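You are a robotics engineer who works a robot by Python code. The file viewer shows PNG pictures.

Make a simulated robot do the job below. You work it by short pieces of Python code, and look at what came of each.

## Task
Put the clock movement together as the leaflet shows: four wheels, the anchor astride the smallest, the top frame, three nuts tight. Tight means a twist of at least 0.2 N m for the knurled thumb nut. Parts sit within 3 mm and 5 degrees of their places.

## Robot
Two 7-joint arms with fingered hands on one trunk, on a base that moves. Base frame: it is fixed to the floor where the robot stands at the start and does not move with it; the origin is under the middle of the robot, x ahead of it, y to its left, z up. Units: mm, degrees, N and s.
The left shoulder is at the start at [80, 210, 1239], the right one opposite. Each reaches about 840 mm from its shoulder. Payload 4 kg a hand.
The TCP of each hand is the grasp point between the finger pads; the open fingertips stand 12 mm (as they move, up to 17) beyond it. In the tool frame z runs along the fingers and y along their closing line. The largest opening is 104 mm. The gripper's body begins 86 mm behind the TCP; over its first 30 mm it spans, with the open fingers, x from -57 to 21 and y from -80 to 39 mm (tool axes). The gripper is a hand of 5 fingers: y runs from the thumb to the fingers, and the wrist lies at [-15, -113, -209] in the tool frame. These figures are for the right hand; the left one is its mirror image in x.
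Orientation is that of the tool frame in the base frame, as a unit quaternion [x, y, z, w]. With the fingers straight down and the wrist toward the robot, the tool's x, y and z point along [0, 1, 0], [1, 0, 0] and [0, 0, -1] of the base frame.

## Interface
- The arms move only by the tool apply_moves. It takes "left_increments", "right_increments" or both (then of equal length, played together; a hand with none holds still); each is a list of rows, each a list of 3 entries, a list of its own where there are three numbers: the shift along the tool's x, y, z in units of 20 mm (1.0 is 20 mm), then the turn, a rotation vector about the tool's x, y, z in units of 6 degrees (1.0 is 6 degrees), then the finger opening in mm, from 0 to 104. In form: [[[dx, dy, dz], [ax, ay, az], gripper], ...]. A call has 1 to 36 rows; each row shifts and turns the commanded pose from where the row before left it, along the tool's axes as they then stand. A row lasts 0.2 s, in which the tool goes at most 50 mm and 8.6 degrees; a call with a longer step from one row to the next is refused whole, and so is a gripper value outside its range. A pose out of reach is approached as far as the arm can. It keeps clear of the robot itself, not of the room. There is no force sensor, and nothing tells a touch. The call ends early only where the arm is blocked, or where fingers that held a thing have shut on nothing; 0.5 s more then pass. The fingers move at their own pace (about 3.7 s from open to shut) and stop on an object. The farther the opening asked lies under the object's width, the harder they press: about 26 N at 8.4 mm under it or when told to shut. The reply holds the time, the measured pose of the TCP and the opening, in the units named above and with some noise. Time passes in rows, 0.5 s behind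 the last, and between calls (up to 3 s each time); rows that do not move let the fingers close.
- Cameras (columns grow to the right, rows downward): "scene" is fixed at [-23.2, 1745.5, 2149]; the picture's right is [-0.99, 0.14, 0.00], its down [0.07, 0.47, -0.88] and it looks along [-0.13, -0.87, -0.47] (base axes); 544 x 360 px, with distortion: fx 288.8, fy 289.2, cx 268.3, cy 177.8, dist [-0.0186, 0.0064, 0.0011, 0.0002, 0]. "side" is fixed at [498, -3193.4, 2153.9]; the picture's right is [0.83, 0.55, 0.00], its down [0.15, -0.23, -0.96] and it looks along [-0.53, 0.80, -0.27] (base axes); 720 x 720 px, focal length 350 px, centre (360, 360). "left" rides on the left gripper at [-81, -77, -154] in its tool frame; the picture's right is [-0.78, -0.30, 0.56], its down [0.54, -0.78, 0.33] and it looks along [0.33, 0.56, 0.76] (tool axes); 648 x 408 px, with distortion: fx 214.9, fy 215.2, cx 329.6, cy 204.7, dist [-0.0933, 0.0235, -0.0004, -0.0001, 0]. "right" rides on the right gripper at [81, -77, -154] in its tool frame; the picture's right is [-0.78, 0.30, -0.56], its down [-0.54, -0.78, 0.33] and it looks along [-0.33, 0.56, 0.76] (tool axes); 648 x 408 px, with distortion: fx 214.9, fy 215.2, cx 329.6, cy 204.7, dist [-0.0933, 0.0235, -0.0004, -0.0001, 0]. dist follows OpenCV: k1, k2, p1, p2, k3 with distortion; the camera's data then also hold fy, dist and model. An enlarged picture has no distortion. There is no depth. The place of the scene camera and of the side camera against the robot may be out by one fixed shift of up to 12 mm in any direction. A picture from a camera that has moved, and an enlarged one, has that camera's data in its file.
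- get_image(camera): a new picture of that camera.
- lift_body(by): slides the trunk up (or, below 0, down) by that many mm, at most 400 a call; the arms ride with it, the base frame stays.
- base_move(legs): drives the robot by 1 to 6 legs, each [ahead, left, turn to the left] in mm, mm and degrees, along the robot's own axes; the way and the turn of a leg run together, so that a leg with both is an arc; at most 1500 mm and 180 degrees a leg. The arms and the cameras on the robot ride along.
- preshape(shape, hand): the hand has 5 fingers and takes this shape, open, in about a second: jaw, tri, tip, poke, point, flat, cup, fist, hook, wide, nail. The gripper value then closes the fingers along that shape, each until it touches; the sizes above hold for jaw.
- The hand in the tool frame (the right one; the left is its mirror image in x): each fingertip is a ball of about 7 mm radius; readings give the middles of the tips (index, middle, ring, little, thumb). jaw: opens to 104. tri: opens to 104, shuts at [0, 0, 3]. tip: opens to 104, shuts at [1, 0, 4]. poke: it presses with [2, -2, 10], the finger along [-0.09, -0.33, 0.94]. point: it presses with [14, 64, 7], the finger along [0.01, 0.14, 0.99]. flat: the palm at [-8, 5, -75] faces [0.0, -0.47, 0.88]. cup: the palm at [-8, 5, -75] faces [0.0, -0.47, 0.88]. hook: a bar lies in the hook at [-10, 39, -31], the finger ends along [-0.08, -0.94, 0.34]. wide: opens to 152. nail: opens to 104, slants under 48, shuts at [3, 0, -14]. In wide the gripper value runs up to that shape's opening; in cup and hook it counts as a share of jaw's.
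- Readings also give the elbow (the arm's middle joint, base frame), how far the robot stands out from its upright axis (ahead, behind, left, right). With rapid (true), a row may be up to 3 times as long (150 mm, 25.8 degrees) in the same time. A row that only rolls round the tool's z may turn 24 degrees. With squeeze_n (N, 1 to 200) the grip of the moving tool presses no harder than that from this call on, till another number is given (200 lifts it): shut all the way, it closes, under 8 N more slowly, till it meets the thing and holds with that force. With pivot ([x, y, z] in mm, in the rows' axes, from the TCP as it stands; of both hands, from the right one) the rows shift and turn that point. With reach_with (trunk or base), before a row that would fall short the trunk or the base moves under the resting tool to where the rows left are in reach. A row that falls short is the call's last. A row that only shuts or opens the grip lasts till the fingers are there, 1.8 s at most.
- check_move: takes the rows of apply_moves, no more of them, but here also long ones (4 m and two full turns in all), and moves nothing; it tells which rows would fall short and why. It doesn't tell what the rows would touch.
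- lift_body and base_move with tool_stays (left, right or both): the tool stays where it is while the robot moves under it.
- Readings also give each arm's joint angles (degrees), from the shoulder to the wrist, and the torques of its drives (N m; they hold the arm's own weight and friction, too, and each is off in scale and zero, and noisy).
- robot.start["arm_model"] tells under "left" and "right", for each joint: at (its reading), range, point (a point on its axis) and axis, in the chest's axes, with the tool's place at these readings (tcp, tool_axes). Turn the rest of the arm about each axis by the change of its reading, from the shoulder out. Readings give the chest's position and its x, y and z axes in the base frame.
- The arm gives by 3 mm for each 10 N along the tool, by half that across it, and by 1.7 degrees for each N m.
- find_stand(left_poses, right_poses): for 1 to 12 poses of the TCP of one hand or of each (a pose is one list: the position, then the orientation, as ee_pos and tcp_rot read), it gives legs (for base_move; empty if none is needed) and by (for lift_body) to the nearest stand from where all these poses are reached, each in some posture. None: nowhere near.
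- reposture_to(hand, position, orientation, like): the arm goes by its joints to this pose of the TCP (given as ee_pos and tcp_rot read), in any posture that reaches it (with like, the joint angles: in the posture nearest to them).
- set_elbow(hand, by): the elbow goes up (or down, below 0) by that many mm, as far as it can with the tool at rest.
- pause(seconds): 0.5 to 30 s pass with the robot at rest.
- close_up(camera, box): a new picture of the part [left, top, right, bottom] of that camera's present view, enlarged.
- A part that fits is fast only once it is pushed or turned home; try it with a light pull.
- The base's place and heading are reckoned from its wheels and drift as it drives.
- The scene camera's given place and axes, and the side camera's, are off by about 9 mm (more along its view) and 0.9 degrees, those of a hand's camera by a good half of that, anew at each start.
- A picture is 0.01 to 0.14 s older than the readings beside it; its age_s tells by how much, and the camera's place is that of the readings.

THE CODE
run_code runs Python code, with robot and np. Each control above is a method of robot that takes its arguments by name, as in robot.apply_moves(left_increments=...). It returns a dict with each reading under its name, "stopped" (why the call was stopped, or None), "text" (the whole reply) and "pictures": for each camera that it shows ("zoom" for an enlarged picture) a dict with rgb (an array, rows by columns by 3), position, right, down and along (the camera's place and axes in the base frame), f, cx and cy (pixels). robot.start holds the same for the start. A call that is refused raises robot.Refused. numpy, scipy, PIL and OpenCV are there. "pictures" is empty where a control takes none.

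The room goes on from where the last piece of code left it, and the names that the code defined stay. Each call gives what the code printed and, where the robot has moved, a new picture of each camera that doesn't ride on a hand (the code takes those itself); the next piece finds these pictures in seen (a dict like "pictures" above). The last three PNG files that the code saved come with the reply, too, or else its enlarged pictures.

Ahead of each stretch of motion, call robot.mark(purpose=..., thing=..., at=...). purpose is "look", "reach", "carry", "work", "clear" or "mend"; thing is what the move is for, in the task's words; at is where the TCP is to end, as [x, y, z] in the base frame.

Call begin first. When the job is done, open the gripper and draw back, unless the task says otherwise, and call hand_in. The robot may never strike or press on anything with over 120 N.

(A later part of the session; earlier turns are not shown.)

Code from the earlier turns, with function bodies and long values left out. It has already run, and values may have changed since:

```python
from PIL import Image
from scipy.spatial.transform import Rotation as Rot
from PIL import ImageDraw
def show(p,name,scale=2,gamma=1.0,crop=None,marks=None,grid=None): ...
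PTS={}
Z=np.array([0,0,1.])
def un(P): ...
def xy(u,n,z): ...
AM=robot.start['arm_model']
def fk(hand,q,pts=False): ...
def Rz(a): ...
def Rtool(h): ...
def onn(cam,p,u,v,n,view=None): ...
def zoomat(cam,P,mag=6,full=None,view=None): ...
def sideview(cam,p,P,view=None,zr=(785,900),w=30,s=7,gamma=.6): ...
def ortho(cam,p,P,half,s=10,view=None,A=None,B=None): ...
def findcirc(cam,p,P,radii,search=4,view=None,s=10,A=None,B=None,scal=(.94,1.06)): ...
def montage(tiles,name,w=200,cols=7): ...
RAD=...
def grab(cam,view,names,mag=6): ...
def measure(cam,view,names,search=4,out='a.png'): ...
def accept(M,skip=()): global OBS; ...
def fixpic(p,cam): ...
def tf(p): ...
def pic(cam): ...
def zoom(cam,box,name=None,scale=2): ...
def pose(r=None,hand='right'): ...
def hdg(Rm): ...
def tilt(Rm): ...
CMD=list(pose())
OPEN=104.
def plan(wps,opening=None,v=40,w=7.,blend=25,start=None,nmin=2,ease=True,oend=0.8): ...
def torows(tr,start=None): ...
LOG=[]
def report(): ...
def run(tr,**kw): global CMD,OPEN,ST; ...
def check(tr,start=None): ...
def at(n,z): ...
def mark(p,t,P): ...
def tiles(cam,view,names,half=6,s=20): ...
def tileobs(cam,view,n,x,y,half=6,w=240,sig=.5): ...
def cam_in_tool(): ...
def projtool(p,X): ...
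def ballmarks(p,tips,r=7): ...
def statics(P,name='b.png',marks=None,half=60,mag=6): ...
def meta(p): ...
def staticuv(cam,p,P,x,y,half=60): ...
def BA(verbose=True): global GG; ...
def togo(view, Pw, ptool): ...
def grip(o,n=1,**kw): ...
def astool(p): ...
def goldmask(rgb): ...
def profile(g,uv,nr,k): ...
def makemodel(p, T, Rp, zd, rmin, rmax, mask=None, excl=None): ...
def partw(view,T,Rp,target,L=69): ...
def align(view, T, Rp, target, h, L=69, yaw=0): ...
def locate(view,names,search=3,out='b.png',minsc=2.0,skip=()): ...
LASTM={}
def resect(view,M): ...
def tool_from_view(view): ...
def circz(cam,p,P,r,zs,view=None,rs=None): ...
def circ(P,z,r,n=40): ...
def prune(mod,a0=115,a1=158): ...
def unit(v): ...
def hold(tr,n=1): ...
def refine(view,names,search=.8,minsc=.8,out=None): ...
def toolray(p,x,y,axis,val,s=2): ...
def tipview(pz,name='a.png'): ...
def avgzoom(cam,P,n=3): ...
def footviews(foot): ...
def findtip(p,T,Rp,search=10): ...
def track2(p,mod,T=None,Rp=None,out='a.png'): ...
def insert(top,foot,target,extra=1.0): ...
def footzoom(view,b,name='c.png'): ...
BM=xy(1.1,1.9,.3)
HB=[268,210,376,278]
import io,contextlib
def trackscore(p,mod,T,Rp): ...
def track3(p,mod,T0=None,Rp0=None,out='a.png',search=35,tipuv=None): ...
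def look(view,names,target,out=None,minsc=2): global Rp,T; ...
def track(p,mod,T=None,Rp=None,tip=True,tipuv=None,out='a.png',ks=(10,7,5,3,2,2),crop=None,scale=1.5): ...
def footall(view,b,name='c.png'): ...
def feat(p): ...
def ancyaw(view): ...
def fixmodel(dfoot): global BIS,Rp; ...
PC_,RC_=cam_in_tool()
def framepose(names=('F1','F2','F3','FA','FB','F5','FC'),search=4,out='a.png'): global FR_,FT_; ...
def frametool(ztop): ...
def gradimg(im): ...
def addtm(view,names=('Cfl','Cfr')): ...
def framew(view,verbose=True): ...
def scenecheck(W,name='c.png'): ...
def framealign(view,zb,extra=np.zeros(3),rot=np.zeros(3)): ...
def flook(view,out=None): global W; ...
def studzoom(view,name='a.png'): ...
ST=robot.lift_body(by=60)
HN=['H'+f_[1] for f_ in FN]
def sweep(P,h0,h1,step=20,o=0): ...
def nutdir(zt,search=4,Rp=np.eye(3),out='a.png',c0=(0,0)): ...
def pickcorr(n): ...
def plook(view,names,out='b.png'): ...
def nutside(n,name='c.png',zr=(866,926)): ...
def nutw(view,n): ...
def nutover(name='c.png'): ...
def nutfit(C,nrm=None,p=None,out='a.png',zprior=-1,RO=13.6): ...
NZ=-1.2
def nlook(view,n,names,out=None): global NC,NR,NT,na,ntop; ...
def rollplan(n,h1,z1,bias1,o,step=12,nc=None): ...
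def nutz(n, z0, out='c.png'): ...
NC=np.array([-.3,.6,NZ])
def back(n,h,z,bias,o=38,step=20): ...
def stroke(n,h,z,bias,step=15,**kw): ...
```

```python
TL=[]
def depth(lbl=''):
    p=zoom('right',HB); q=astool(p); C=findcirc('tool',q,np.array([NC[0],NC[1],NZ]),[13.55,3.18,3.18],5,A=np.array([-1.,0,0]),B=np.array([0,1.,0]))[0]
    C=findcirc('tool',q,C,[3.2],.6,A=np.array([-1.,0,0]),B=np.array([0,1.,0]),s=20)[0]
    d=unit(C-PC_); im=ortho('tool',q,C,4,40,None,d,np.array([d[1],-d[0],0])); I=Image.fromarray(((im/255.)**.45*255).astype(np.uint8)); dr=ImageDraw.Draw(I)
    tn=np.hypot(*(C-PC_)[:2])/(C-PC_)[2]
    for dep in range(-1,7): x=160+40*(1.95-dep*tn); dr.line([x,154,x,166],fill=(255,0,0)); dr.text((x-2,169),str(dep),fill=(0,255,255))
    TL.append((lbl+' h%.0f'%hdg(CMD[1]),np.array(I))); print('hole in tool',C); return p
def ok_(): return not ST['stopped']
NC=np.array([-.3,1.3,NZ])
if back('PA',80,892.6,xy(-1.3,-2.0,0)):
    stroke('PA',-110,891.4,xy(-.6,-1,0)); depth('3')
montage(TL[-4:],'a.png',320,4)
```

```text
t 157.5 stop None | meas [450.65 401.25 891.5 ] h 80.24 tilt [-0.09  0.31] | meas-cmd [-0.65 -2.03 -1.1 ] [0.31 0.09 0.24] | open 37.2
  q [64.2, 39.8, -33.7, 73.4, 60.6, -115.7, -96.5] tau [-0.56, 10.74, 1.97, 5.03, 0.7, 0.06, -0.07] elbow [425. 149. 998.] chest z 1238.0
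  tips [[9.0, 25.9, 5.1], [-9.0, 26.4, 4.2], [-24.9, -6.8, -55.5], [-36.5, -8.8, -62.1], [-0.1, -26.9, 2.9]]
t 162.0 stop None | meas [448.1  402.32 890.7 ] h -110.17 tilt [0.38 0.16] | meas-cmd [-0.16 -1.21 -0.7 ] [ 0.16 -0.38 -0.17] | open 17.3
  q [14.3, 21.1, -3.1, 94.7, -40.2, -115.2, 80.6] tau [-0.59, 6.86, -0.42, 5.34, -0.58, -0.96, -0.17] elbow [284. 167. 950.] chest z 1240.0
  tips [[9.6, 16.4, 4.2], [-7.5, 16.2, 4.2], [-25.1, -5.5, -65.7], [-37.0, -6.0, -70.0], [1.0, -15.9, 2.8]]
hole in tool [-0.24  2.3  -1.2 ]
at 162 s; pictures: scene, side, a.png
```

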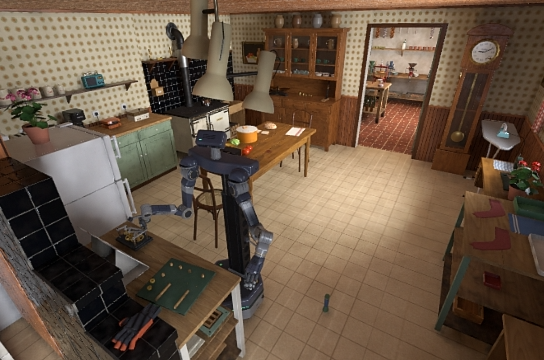

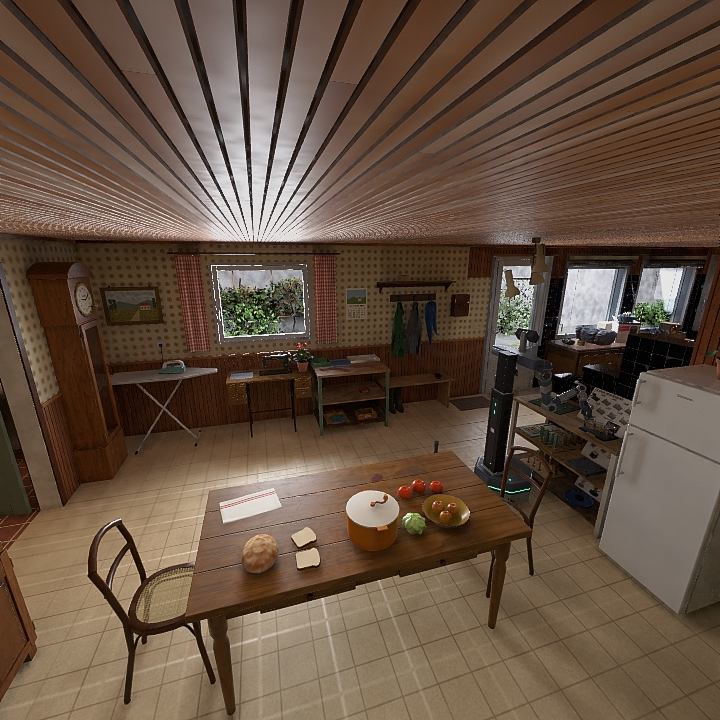

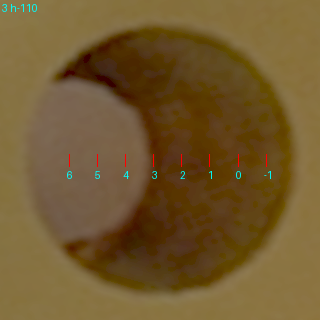

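```python
def report():
    P,Rm=pose()
    print('t',ST['clock'],'stop',ST['stopped'],'| meas',un(P),'h %.2f'%hdg(Rm),'| meas-cmd',un(P-CMD[0]),un(np.degrees(Rot.from_matrix(Rm@CMD[1].T).as_rotvec())),'| open',ST['right_opening'],'q6',ST['right_joint angles'][5],'tau',ST['right_joint torques'])
NC=np.array([-.3,1.5,NZ])
for i,z in((4,891.2),(5,891.0)):
    if not back('PA',80,z+1.2,xy(-1.3,-2.0,0)): break
    if not stroke('PA',-110,z,xy(-.6,-1,0)): break
    depth(str(i))
montage(TL[-3:],'a.png',320,4)
```

```text
t 165.8 stop None | meas [451.97 401.88 890.3 ] h 80.24 | meas-cmd [ 0.47 -1.36 -2.1 ] [ 0.09 -0.31  0.24] | open 38.0 q6 -115.5 tau [-0.35, 9.71, 2.31, 5.46, 0.69, -0.13, -0.06]
t 170.6 stop None | meas [448.19 402.67 889.4 ] h -110.42 | meas-cmd [ 0.12 -0.93 -1.8 ] [ 0.54 -0.23 -0.42] | open 17.9 q6 -115.5 tau [-0.25, 6.47, 0.0, 5.59, -0.8, -0.98, -0.2]
hole in tool [ 0.23  1.61 -1.2 ]
t 174.4 stop None | meas [450.84 400.74 891.  ] h 80.13 | meas-cmd [-0.66 -2.5  -1.2 ] [ 0.4  -0.22  0.13] | open 39.3 q6 -115.3 tau [-0.47, 9.85, 1.99, 5.52, 0.77, -0.12, -0.12]
t 179.1 stop None | meas [448.96 403.76 890.7 ] h -110.18 | meas-cmd [ 0.89  0.16 -0.3 ] [ 0.88 -0.74 -0.17] | open 17.7 q6 -114.8 tau [0.49, 6.63, 0.29, 5.56, -1.29, -1.37, -0.21]
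hole in tool [-1.03  1.25 -1.2 ]
at 179 s; pictures: scene, side, a.png
```

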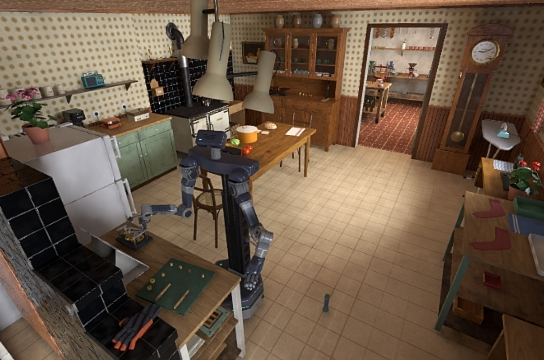

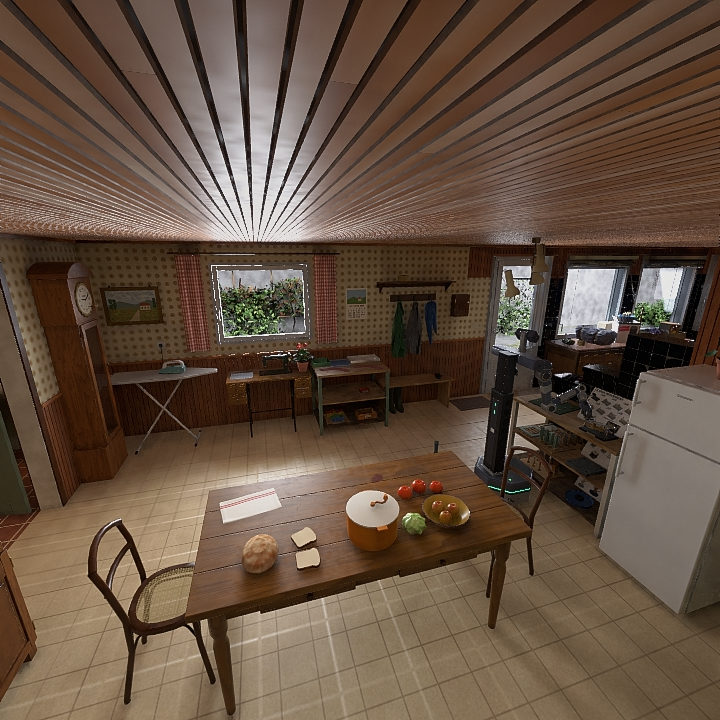

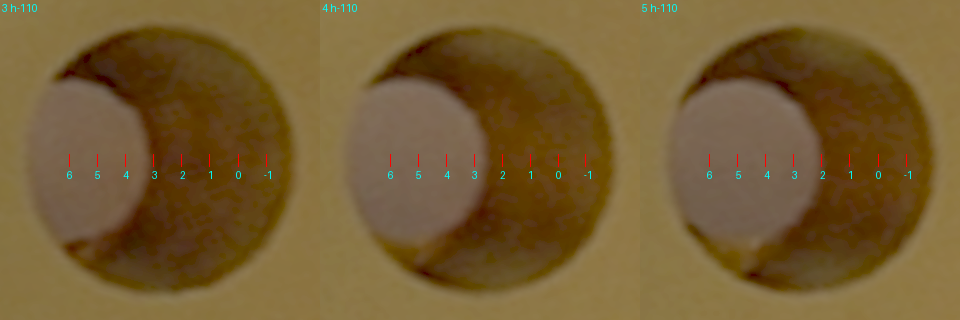

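```python
back('PA',80,892.4,xy(-1.3,-2.0,0))
nutz('PA',892,'a.png')
with contextlib.redirect_stdout(io.StringIO()): plook('t',['H2','H3','H4','H5','PC'],None)
resect('t',LASTM['t'])
def platecheck(names=('H1','H2','H3','H4','H5')):
    p=avgzoom('scene',PTS['H2'],3)
    for n in names:
        P,k,sc,vis=findcirc('scene',p,PTS[n],RAD[n],4); print(n,un(P-PTS[n])[:2],'%.1f'%sc,end=' | ')
    print()
platecheck()
```

```text
t 182.9 stop None | meas [450.85 402.23 889.9 ] h 80.34 | meas-cmd [-0.65 -1.01 -2.5 ] [ 0.14 -0.21  0.34] | open 37.8 q6 -115.5 tau [-0.45, 9.85, 2.35, 5.25, 0.76, -0.15, -0.12]
hole in tool [-1.    1.97 -1.2 ]
resect {'H2': 0.3, 'H3': 0.6, 'Cfl': 0.8} tool-cmd [-0.86 -2.27 -1.72] tilt [0.21 0.23] h 80.09
H1 [0.53 0.12] 0.7 | H2 [ 0.54 -0.13] 0.9 | H3 [ 0.7  -0.11] 1.0 | H4 [ 0.51 -0.02] 1.4 | H5 [0.48 0.03] 1.3 |
at 183 s; pictures: scene, side, a.png
```

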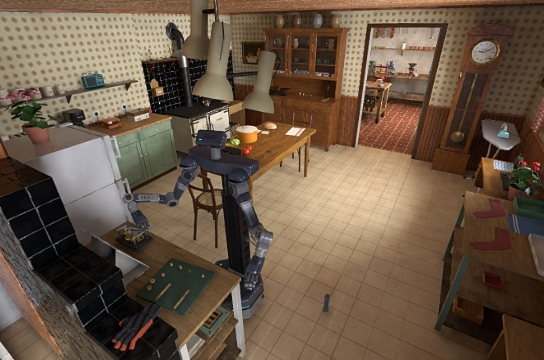

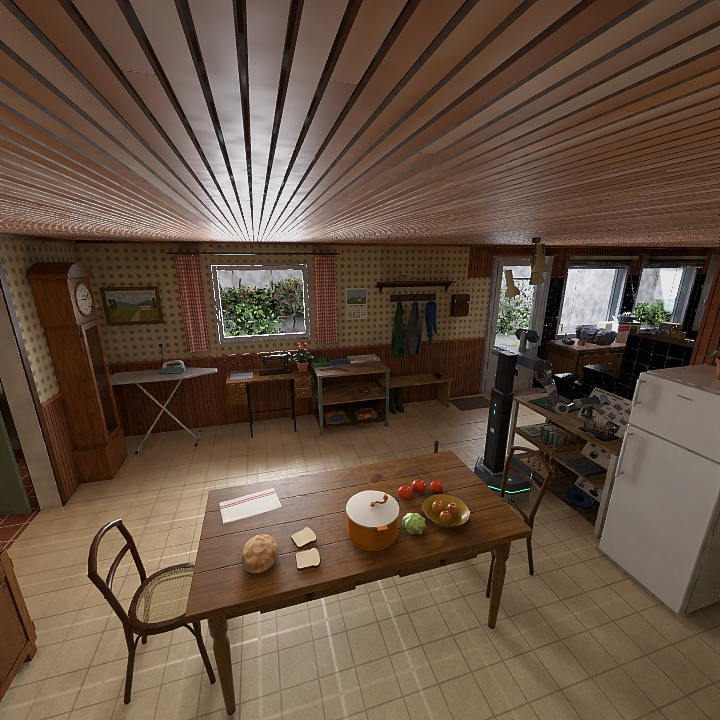

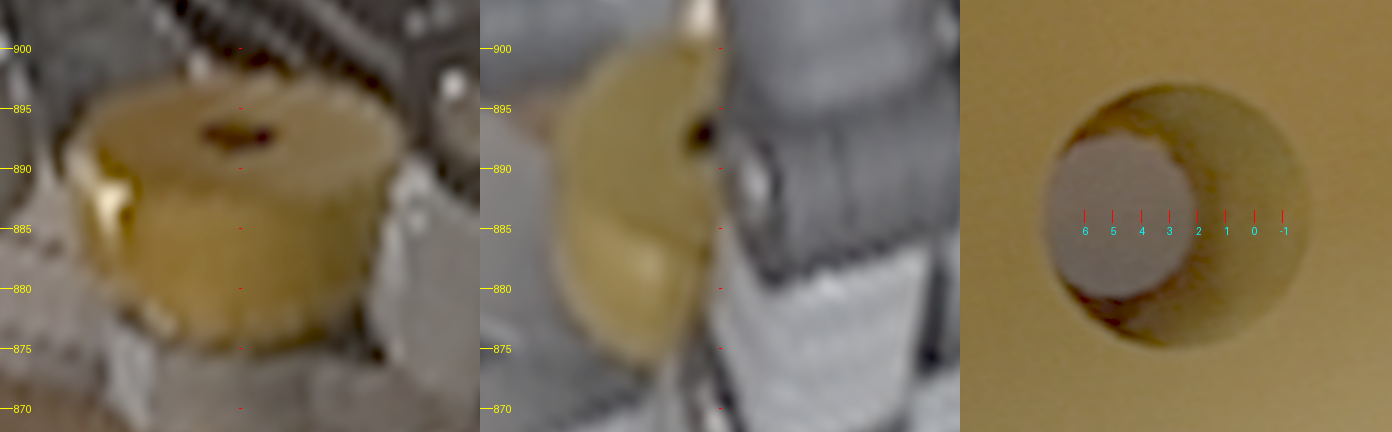

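```python
def jac(q):
    p0,R0_=fk('right',q); J=[]
    for i in range(7):
        q2=np.array(q,float); q2[i]+=.01; p,Rm=fk('right',q2); J.append(np.r_[(p-p0)/1000,Rot.from_matrix(Rm@R0_.T).as_rotvec()]/np.radians(.01))
    return np.array(J)
TSIG=np.array([.3,.4,.2,.3,.1,.1,.05])
def wrench(loaded,free):
    t=np.mean([s['right_joint torques'] for s in loaded],0)-np.mean([s['right_joint torques'] for s in free],0)
    J=jac(loaded[0]['right_joint angles'])/TSIG[:,None]; Pm=np.diag(1/np.array([20,20,20,.15,.15,5.])**2); Cv=np.linalg.inv(J.T@J+Pm); w=Cv@J.T@(t/TSIG)
    print('wrench on nut F',w[:3],'M',w[3:],'+-%.2f'%np.sqrt(Cv[5,5])); return w
def release(o=38):
    s0=ST; grip(o); return wrench([s0],[ST])
def back(n,h,z,bias,o=38,step=20):
    return run(([(CMD[0],CMD[1],o)] if OPEN==0 else [])+rollplan(n,h,z,bias,o,step))
stroke('PA',-105,891.0,xy(-.6,-1,0)); depth('6'); release()
montage(TL[-3:],'a.png',320,4); platecheck(('H3','H4','H5'))
```

```text
t 187.2 stop None | meas [448.53 406.19 890.  ] h -104.70 | meas-cmd [ 0.53  2.71 -1.  ] [ 1.07 -0.66  0.31] | open 15.8 q6 -114.3 tau [0.46, 3.68, 1.13, 5.0, -0.91, -2.46, -0.36]
hole in tool [-3.31  0.93 -1.2 ]
t 188.7 stop None | meas [446.36 401.71 888.2 ] h -104.95 | meas-cmd [-1.64 -1.77 -2.8 ] [ 0.35 -0.08  0.05] | open 39.0 q6 -115.1 tau [-0.08, 7.78, 0.15, 5.46, -0.66, 0.17, -0.07]
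wrench on nut F [-10.82   3.49   0.23] M [-0.02 -0.05 -0.11] +-0.10
H3 [ 0.7  -0.11] 0.9 | H4 [ 0.51 -0.05] 1.4 | H5 [0.45 0.02] 1.3 |
at 189 s; pictures: scene, side, a.png
```

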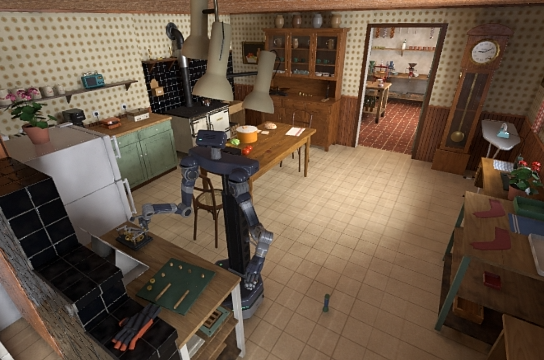

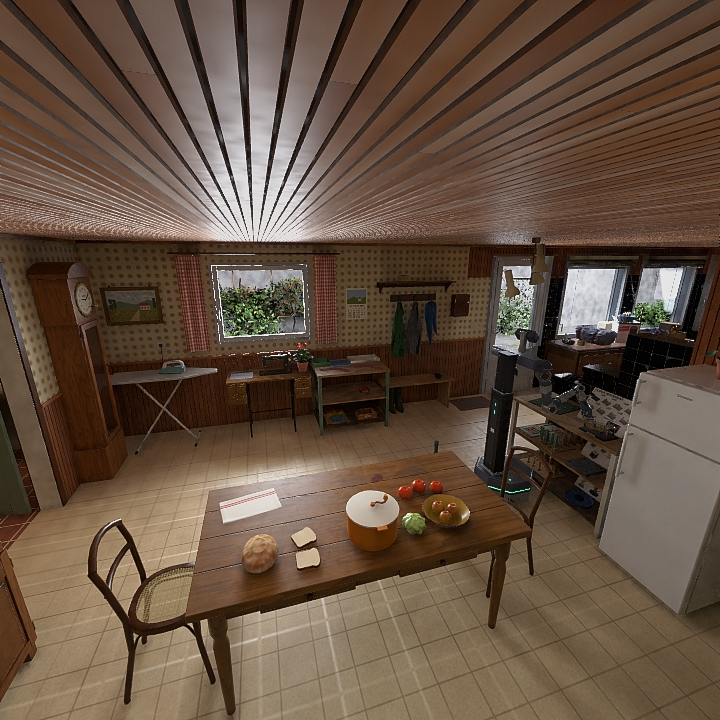

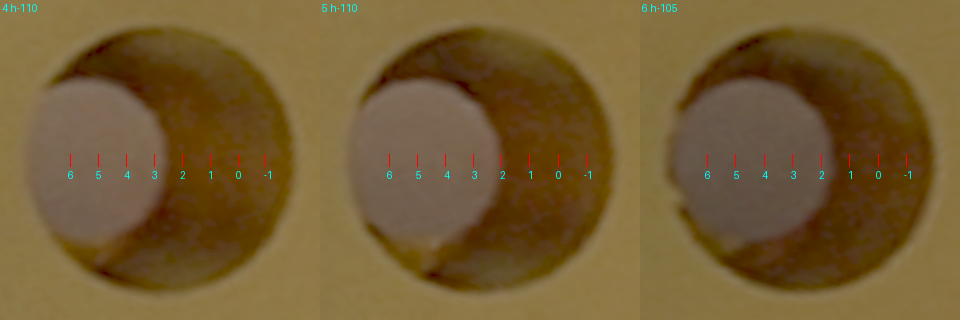

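```python
back('PA',70,893.2,xy(-1.2,-2.0,0)); p0=depth('6b')
stroke('PA',-50,892.0,xy(-.8,-1.5,0),12); p1=depth('7'); print(np.array(ST['right_fingertips'])[[0,1,4]].tolist()); release()
montage(TL[-3:],'a.png',320,4); platecheck(('H3','H4','H5'))
Image.fromarray(((np.hstack([p0['rgb'],p1['rgb']])/255.)**.65*255).astype(np.uint8)).save('b.png')
nutz('PA',892,'c.png')
```

```text
t 191.3 stop None | meas [449.83 400.52 890.8 ] h 69.83 | meas-cmd [-1.45 -2.49 -2.4 ] [ 0.19 -0.13 -0.17] | open 38.7 q6 -115.6 tau [0.21, 9.16, 1.2, 5.43, 0.65, -0.1, -0.11]
hole in tool [-1.25  1.33 -1.2 ]
t 195.3 stop None | meas [444.75 406.97 893.9 ] h -49.44 | meas-cmd [-3.48  4.41  1.9 ] [ 1.25 -0.21  0.57] | open 8.5 q6 -84.1 tau [3.84, 1.0, 3.72, 4.25, -2.75, -2.56, -0.62]
hole in tool [ 3.94  4.11 -1.2 ]
[[10.6, 7.7, 4.0], [-8.9, 18.1, 5.1], [9.1, 2.3, -3.7]]
t 197.0 stop None | meas [446.24 402.   890.3 ] h -50.24 | meas-cmd [-2.   -0.56 -1.7 ] [-0.01 -0.11 -0.24] | open 37.5 q6 -84.9 tau [-0.14, 4.87, 0.22, 6.14, -0.3, 0.83, -0.04]
wrench on nut F [-16.71  -2.73  -2.82] M [-0.07  0.07 -0.15] +-0.10
H3 [ 0.69 -0.41] 1.1 | H4 [ 0.35 -0.26] 1.4 | H5 [ 0.45 -0.07] 1.1 | 
hole in tool [-1.27  3.   -1.2 ]
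at 197 s; pictures: scene, side, a.png, b.png, c.png
```

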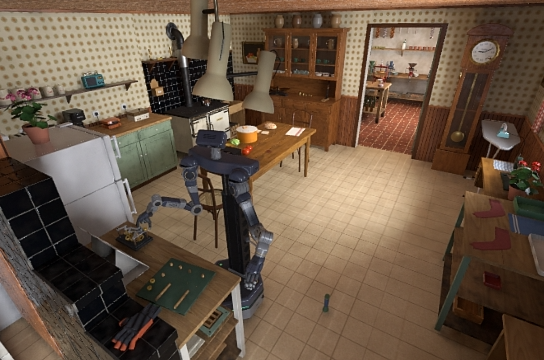

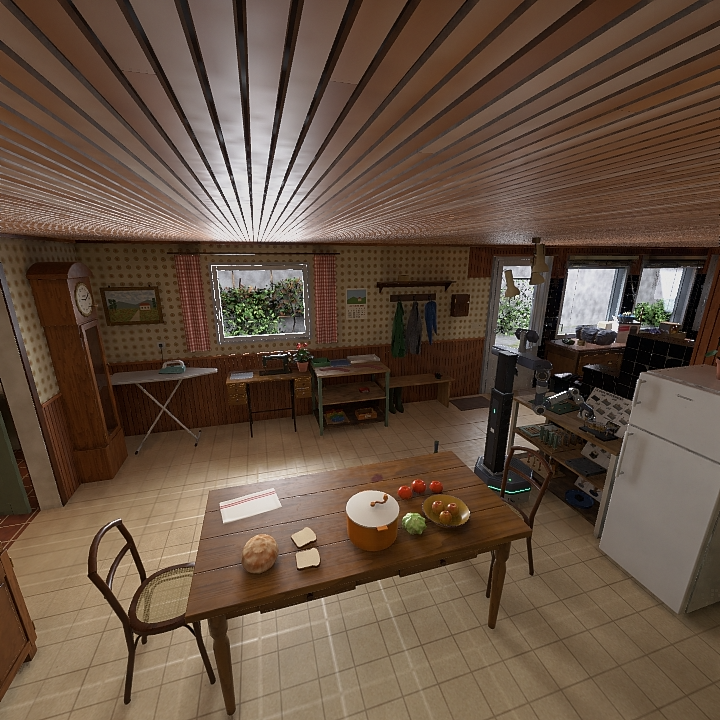

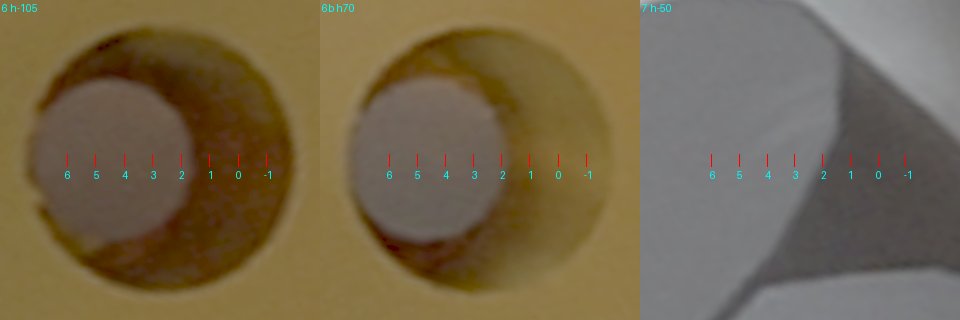

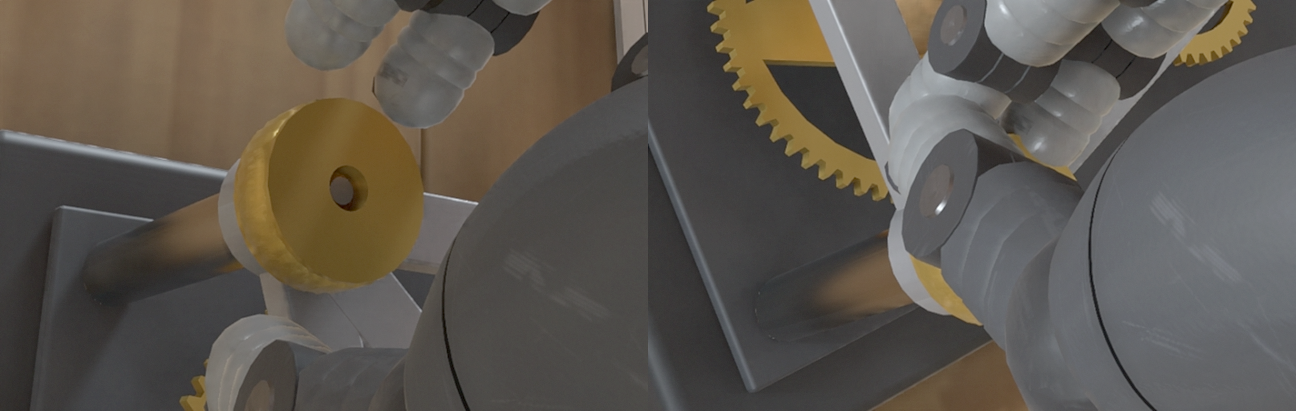

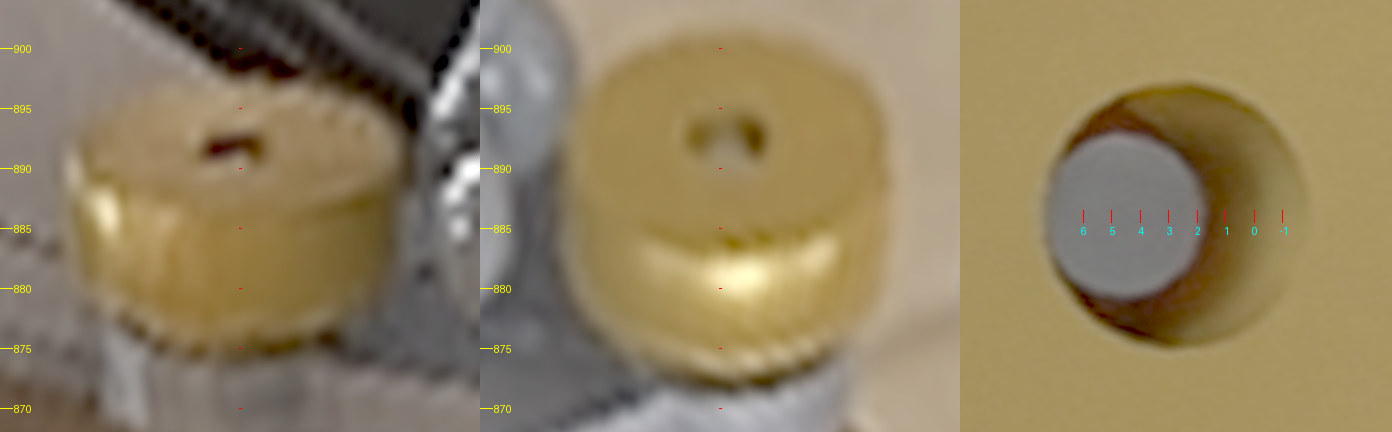

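```python
free=[ST]
G=CMD[0]+CMD[1]@[-1.7,1.8,0]
run([(G,CMD[1],38),(G,CMD[1],0)],squeeze_n=40); s_g=ST; wrench([ST],free); depth('g'); print(np.array(ST['right_fingertips'])[[0,1,4]].tolist())
def twist(a,k=2,nc=(0.3,1,0)):
    nc=np.array(nc,float); A=CMD[0]+CMD[1]@nc
    return run([(A-Rz(-a*t)@CMD[1]@nc,Rz(-a*t)@CMD[1],0) for t in np.arange(1,k+1)/k])
ld=[]
for i in range(2):
    twist(14); ld.append(ST); wrench([ST],free); depth('t%d'%i); print(np.array(ST['right_fingertips'])[[0,1,4]].tolist())
montage(TL[-3:],'a.png',320,4)
```

```text
t 198.7 stop None | meas [449.09 401.06 889.8 ] h -50.41 | meas-cmd [-1.62 -1.36 -2.2 ] [ 0.22 -0.13 -0.41] | open 16.7 q6 -84.5 tau [0.0, 5.04, 0.3, 6.6, -0.38, 0.98, -0.09]
wrench on nut F [-0.29 -0.31  1.01] M [-0.   -0.03  0.08] +-0.09
hole in tool [-0.19  1.13 -1.2 ]
[[9.5, 14.9, 4.3], [-9.3, 15.0, 3.2], [0.8, -16.5, 3.6]]
t 199.6 stop None | meas [448.17 402.39 890.5 ] h -63.83 | meas-cmd [-2.34 -0.2  -1.5 ] [ 0.09 -0.13  0.17] | open 15.4 q6 -90.9 tau [0.99, 5.84, 0.97, 6.7, -1.01, 0.24, -0.13]
wrench on nut F [-3.7  -0.67  3.12] M [ 0.03  0.09 -0.08] +-0.09
hole in tool [-1.36  1.26 -1.2 ]
[[9.8, 13.2, 4.4], [-8.8, 16.6, 3.9], [-4.1, -16.1, 1.9]]
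t 200.4 stop None | meas [448.78 401.85 888.9 ] h -77.79 | meas-cmd [-1.58 -0.94 -3.1 ] [ 0.29 -0.22  0.21] | open 13.9 q6 -99.2 tau [1.39, 5.89, 2.04, 6.11, -1.68, -0.68, 0.0]
wrench on nut F [-6.43 -1.29  3.83] M [ 0.01  0.22 -0.47] +-0.10
hole in tool [-1.56  1.16 -1.2 ]
[[11.8, 11.6, 4.2], [-8.7, 15.9, 3.1], [-6.0, -16.0, 2.4]]
at 200 s; pictures: scene, side, a.png
```

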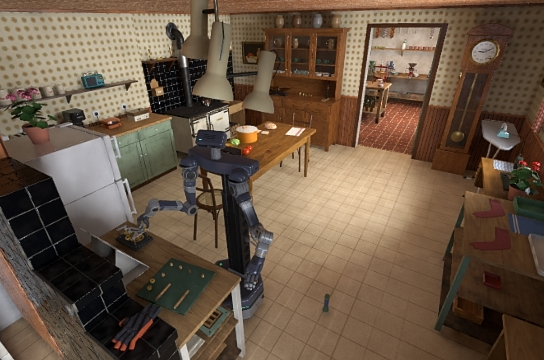

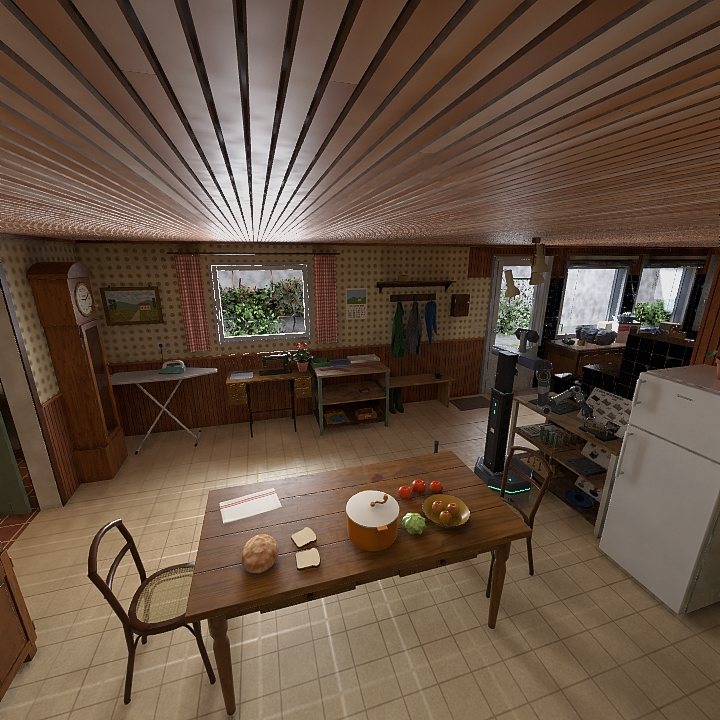

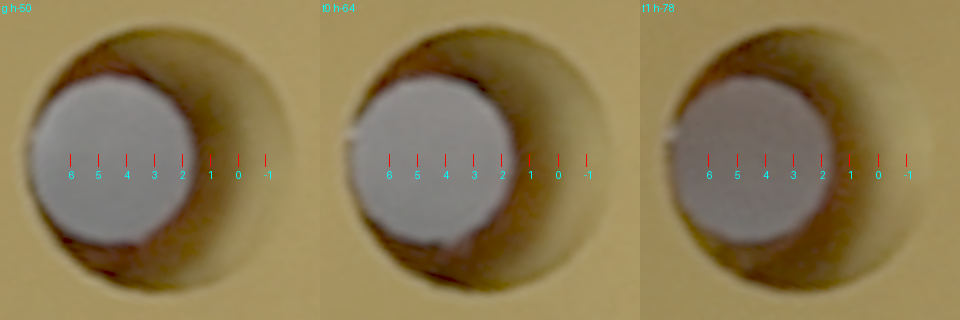

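```python
def frames(q):
    m=AM['right']; Rm=np.eye(3); t=np.zeros(3); out=[]
    for i in range(7):
        ax=np.array(m['axis'][i]);ax=ax/np.linalg.norm(ax);p=np.array(m['point'][i]); a=Rm@ax; pw=Rm@p+t
        r=Rot.from_rotvec(ax*np.radians(q[i]-m['at'][i])).as_matrix(); t=t+Rm@(p-r@p); Rm=Rm@r; out.append((a,pw,Rm.copy()))
    return out
def regs(q,i):
    F=frames(q); a=F[i][0]; vs=[F[6][2][:,k] for k in range(3)]
    if i<=5: vs+=[F[5][0]]
    if i<=3: vs+=[F[4][0]]
    if i<=1: vs+=[F[2][0]]
    return [1.]+[a@np.cross(v,Z) for v in vs]
def isfree(s): return s['right_opening']>=20.5 and not(108<s['clock']<121)
def gravfit():
    global GC,GS
    fs=[l[2] for l in LOG if isfree(l[2])]; GC=[];GS=[]
    for i in range(7):
        A=np.array([regs(s['right_joint angles'],i) for s in fs]); b=np.array([s['right_joint torques'][i] for s in fs]); c=np.linalg.solve(A.T@A+1e-3*np.eye(A.shape[1]),A.T@b); GC.append(c); GS.append(np.std(A@c-b))
    GS=np.array(GS); print(len(fs),GS)
def wr(s,lbl=''):
    q=s['right_joint angles']; t=np.array(s['right_joint torques'])-[np.dot(regs(q,i),GC[i]) for i in range(7)]; sg=np.hypot(GS,.05*t)
    J=jac(q)/sg[:,None]; Cv=np.linalg.inv(J.T@J+np.diag(1/np.array([20,20,20,.12,.12,5.])**2)); w=Cv@J.T@(t/sg)
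    print(lbl,'t',s['clock'],'F',w[:3],'M',w[3:],'+-%.2f'%np.sqrt(Cv[5,5])); return w
gravfit()
for l in LOG:
    if l[2]['clock']>138 and not isfree(l[2]): wr(l[2])
```

```text
27 [0.27 0.27 0.12 0.18 0.04 0.06 0.03]
 t 138.5 F [ 3.09 -0.13 -4.4 ] M [-0.01  0.15  0.08] +-0.07
 t 140.7 F [-2.29  0.23 -3.14] M [-0.13  0.06 -0.13] +-0.07
 t 143.3 F [-6.29  5.71 -3.91] M [-0.08 -0.04  0.03] +-0.07
 t 153.2 F [-3.37  1.5   1.04] M [-0.08  0.1  -0.17] +-0.07
 t 162.0 F [-3.15  3.69  0.77] M [-0.1   0.09 -0.14] +-0.07
 t 170.6 F [-4.39  2.61  1.03] M [-0.06 -0.   -0.05] +-0.07
 t 179.1 F [-6.07  2.01  2.43] M [-0.09  0.1  -0.14] +-0.07
 t 187.2 F [-10.65   3.62   0.41] M [ 0.01 -0.01 -0.15] +-0.08
 t 195.3 F [-16.28  -3.09  -3.19] M [-0.05  0.05 -0.17] +-0.09
 t 198.7 F [-0.05 -0.48  0.63] M [-0.01 -0.03  0.02] +-0.06
 t 199.6 F [-3.06 -0.69  2.56] M [ 0.1   0.04 -0.05] +-0.07
 t 200.4 F [-5.48 -1.53  2.46] M [ 0.08  0.07 -0.37] +-0.07
at 200 s; pictures: none, as the robot has not moved
```

```python
twist(10); wr(ST); p1=depth('t2'); print(np.array(ST['right_fingertips'])[[0,1,4]].tolist())
show(p1,'a.png',1.3,.65)
```

```text
t 201.2 stop None | meas [447.93 403.11 889.9 ] h -87.12 | meas-cmd [-2.36  0.15 -2.1 ] [ 0.42 -0.18  0.88] | open 14.0 q6 -105.3 tau [1.88, 5.69, 1.92, 5.09, -1.61, -1.22, 0.09]
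 t 201.2 F [-5.59 -1.22  0.55] M [ 0.02  0.13 -0.55] +-0.07
hole in tool [-2.67  1.19 -1.2 ]
[[8.4, 12.8, 3.8], [-8.7, 15.9, 3.1], [-7.2, -16.4, 2.1]]
at 201 s; pictures: scene, side, a.png
```

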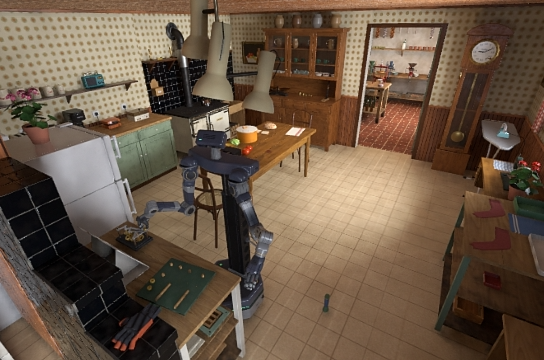

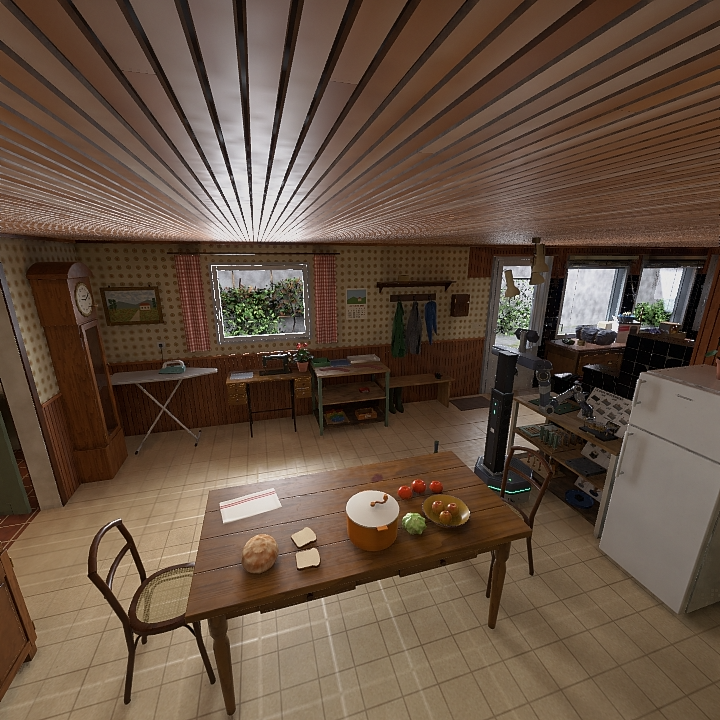

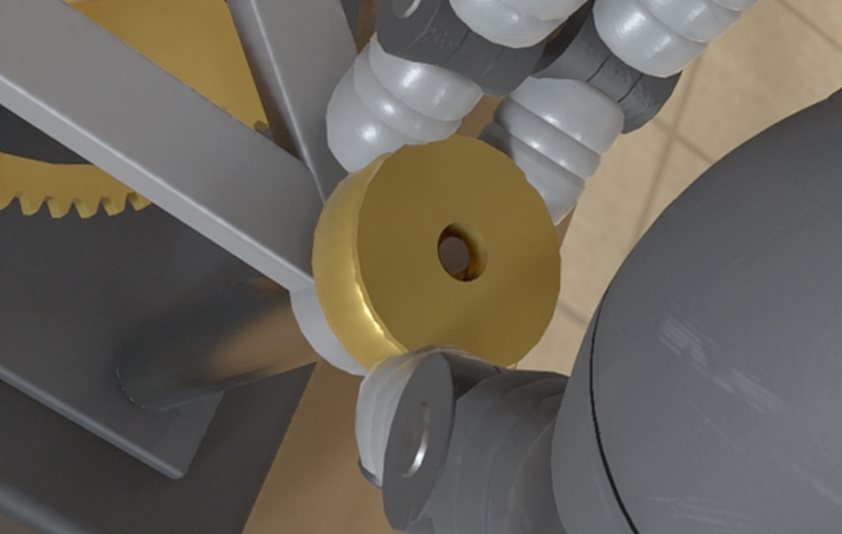

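```python
mark('clear','first nut',CMD[0]+Z*40)
release(40)
mark('reach','second nut',PTS['N1'])
tr=hold(plan([(CMD[0]+Z*42,None),(xy(170,520,915),Rtool(-28)),(at('N1',865)+BM,Rtool(-15)),(at('N1',830)+BM,None)],40,blend=25),2)
c=check(tr)
if 'every row' in c['text']:
    run(tr)
    locate('r44',['N1','N2'],minsc=2,search=4,out=None)
    Pt,Rt=tool_from_view('r44'); Pq=Rt.T@(PTS['N1']-Pt); print(Pq)
    zoom('right',[220,140,420,320],'a.png',1.5)
    platecheck()
```

```text
t 202.5 stop None | meas [449.99 400.79 888.7 ] h -87.89 | meas-cmd [-0.3  -2.17 -3.3 ] [ 0.17 -0.2   0.11] | open 41.0 q6 -106.0 tau [-0.1, 6.67, 0.46, 5.81, -0.68, 0.41, -0.07]
wrench on nut F [-6.17 -1.07  0.26] M [-0.    0.07 -0.52] +-0.10
check: every row is in reach
right fingertips at the last pose, as now bent (base frame): [[524.0, 434.0, 825.0], [534.0, 419.0, 825.0], [515.0, 387.0, 887.0], [521.0, 376.0, 893.0], [483.0, 396.0, 827.0]]
t 207.0 stop None | meas [104.4  643.62 828.3 ] h -15.12 | meas-cmd [-0.59 -2.11 -2.  ] [ 0.03 -0.11 -0.12] | open 41.0 q6 -67.3 tau [0.1, 12.6, 1.71, 6.28, -0.59, 0.48, -0.1]
resect {'N1': 0.7, 'N2': 0.7} tool-cmd [-0.81 -2.61 -2.06] tilt [0.2  0.02] h -15.08
[ 0.54  0.58 21.96]
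H1 [ 0.57 -0.79] 0.8 | H2 [ 0.46 -0.69] 0.8 | H3 [ 0.62 -0.38] 1.0 | H4 [ 0.32 -0.26] 1.4 | H5 [ 0.45 -0.07] 1.2 |
at 207 s; pictures: scene, side, a.png
```

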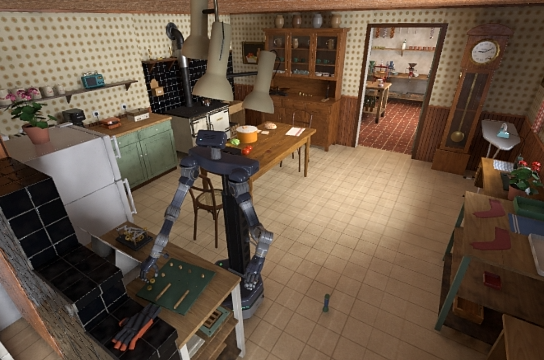

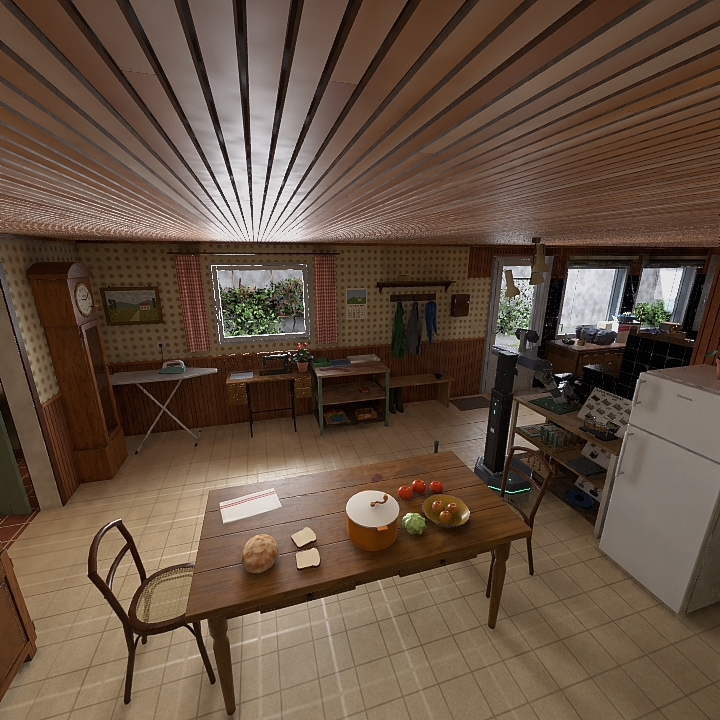

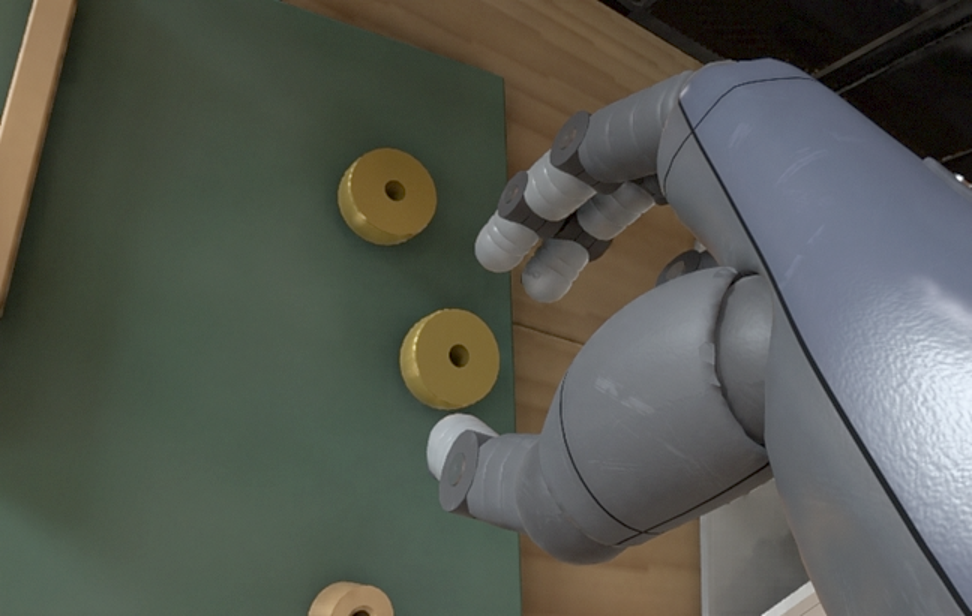

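```python
PLN=['B1','B2','B3','B4','B5','T1','T2','T3','T4','T5','PA','PB','PC','Cfl','Cfr','Cbl','Cbr']+HN
SC0={'H1':(.53,.12),'H2':(.54,-.13),'H3':(.7,-.11),'H4':(.51,-.02),'H5':(.48,.03)}
PL0={n:PTS[n].copy() for n in PLN}
def moveplate(A_,B_):
    a0,b0=A_.mean(0),B_.mean(0); Hh=(A_-a0).T@(B_-b0); an=np.degrees(np.arctan2(Hh[0,1]-Hh[1,0],Hh[0,0]+Hh[1,1]))
    for n in PLN: PTS[n]=Rz(an)@(PTS[n]-a0)+b0
    print('plate turned %.2f'%an,'total shift PA',un(PTS['PA']-PL0['PA'])[:2],'PB',un(PTS['PB']-PL0['PB'])[:2],'PC',un(PTS['PC']-PL0['PC'])[:2])
def plateupdate(names=tuple(SC0)):
    p=avgzoom('scene',PTS['H2'],3)
    moveplate(np.array([PTS[n] for n in names]),np.array([findcirc('scene',p,PTS[n],RAD[n],4)[0]-xy(*SC0[n],0) for n in names]))
plateupdate()
def picknut(n,view,others):
    global NZ,NC
    G=togo(view,PTS[n],[0,1.0,-1.2])
    run(hold(plan([(G+Z*11,None),(G,None)],36,v=11,blend=5)))
    locate(view+'g',[n]+others,minsc=1.8,search=4,out=None); Pt,Rt=tool_from_view(view+'g'); Pq=Rt.T@(PTS[n]-Pt); print('in tool',Pq)
    if np.hypot(Pq[0],Pq[1]-1)>2.2 or abs(Pq[2]+1.2)>1.6: return False
    grip(0,squeeze_n=15); NZ=Pq[2]; NC=nutdir(NZ,out=None); return 14<ST['right_opening']<25
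if picknut('N1','r44',['N2']):
    mark('carry','second nut',at('PB',894))
    tr=hold(plan([(CMD[0]+Z*40,None),(xy(170,530,900),Rtool(10)),(at('PB',928)+xy(1.3,2,0),Rtool(88)),(at('PB',909)+xy(1.3,2,0),None)],blend=25,w=8.3),2)
    c=check(tr)
    if 'every row' in c['text']:
        run(tr); nlook('r45','PB',['H1','H2','H3','H4','H5','PC'],'a.png'); nutover()
```

```text
plate turned 0.39 total shift PA [ 0.29 -1.16] PB [-0.36 -1.16] PC [-0.34  0.03]
t 208.3 stop None | meas [104.8  644.51 805.3 ] h -14.86 | meas-cmd [ 0.36 -0.95 -1.84] [ 0.03 -0.11  0.14] | open 34.6 q6 -63.6 tau [0.4, 12.76, 1.47, 6.39, -0.66, 0.58, -0.01]
resect {'N1': 0.6, 'N2': 0.6} tool-cmd [-0.27 -1.34 -1.43] tilt [ 0.22 -0.07] h -14.93
in tool [ 0.19 -0.37 -0.57]
t 209.8 stop None | meas [104.94 644.51 805.1 ] h -15.02 | meas-cmd [ 0.5  -0.96 -2.04] [ 0.05 -0.22 -0.02] | open 17.8 q6 -63.6 tau [-0.03, 13.28, 1.8, 6.33, -0.59, 0.53, -0.07]
nut in tool [-0.12  0.52 -0.57] k 1.011 sc 2.3
check: every row is in reach
right fingertips at the last pose, as now bent (base frame): [[649.0, 75.0, 903.0], [661.0, 89.0, 903.0], [688.0, 84.0, 967.0], [697.0, 91.0, 973.0], [678.0, 59.0, 904.0]]
t 214.4 stop None | meas [450.49 496.6  907.8 ] h 87.75 | meas-cmd [-0.21 -2.04 -1.2 ] [ 0.21 -0.1  -0.25] | open 17.7 q6 -107.2 tau [-0.29, 13.38, 2.52, 5.27, 0.8, -0.14, -0.02]
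resect {'H1': 1.4, 'H2': 0.7, 'H3': 0.4} tool-cmd [-0.26 -2.71 -1.  ] tilt [0.24 0.24] h 87.72
nut [ 0.01  0.26 -0.57] tilt [1.13 0.11] n 191 med 0.32
nut top-stud [ 0.77 -0.71 18.62] bottom(14)-stud [ 1.1  -0.69  4.63] tilt [1.37 0.08]
at 214 s; pictures: scene, side, a.png, c.png
```

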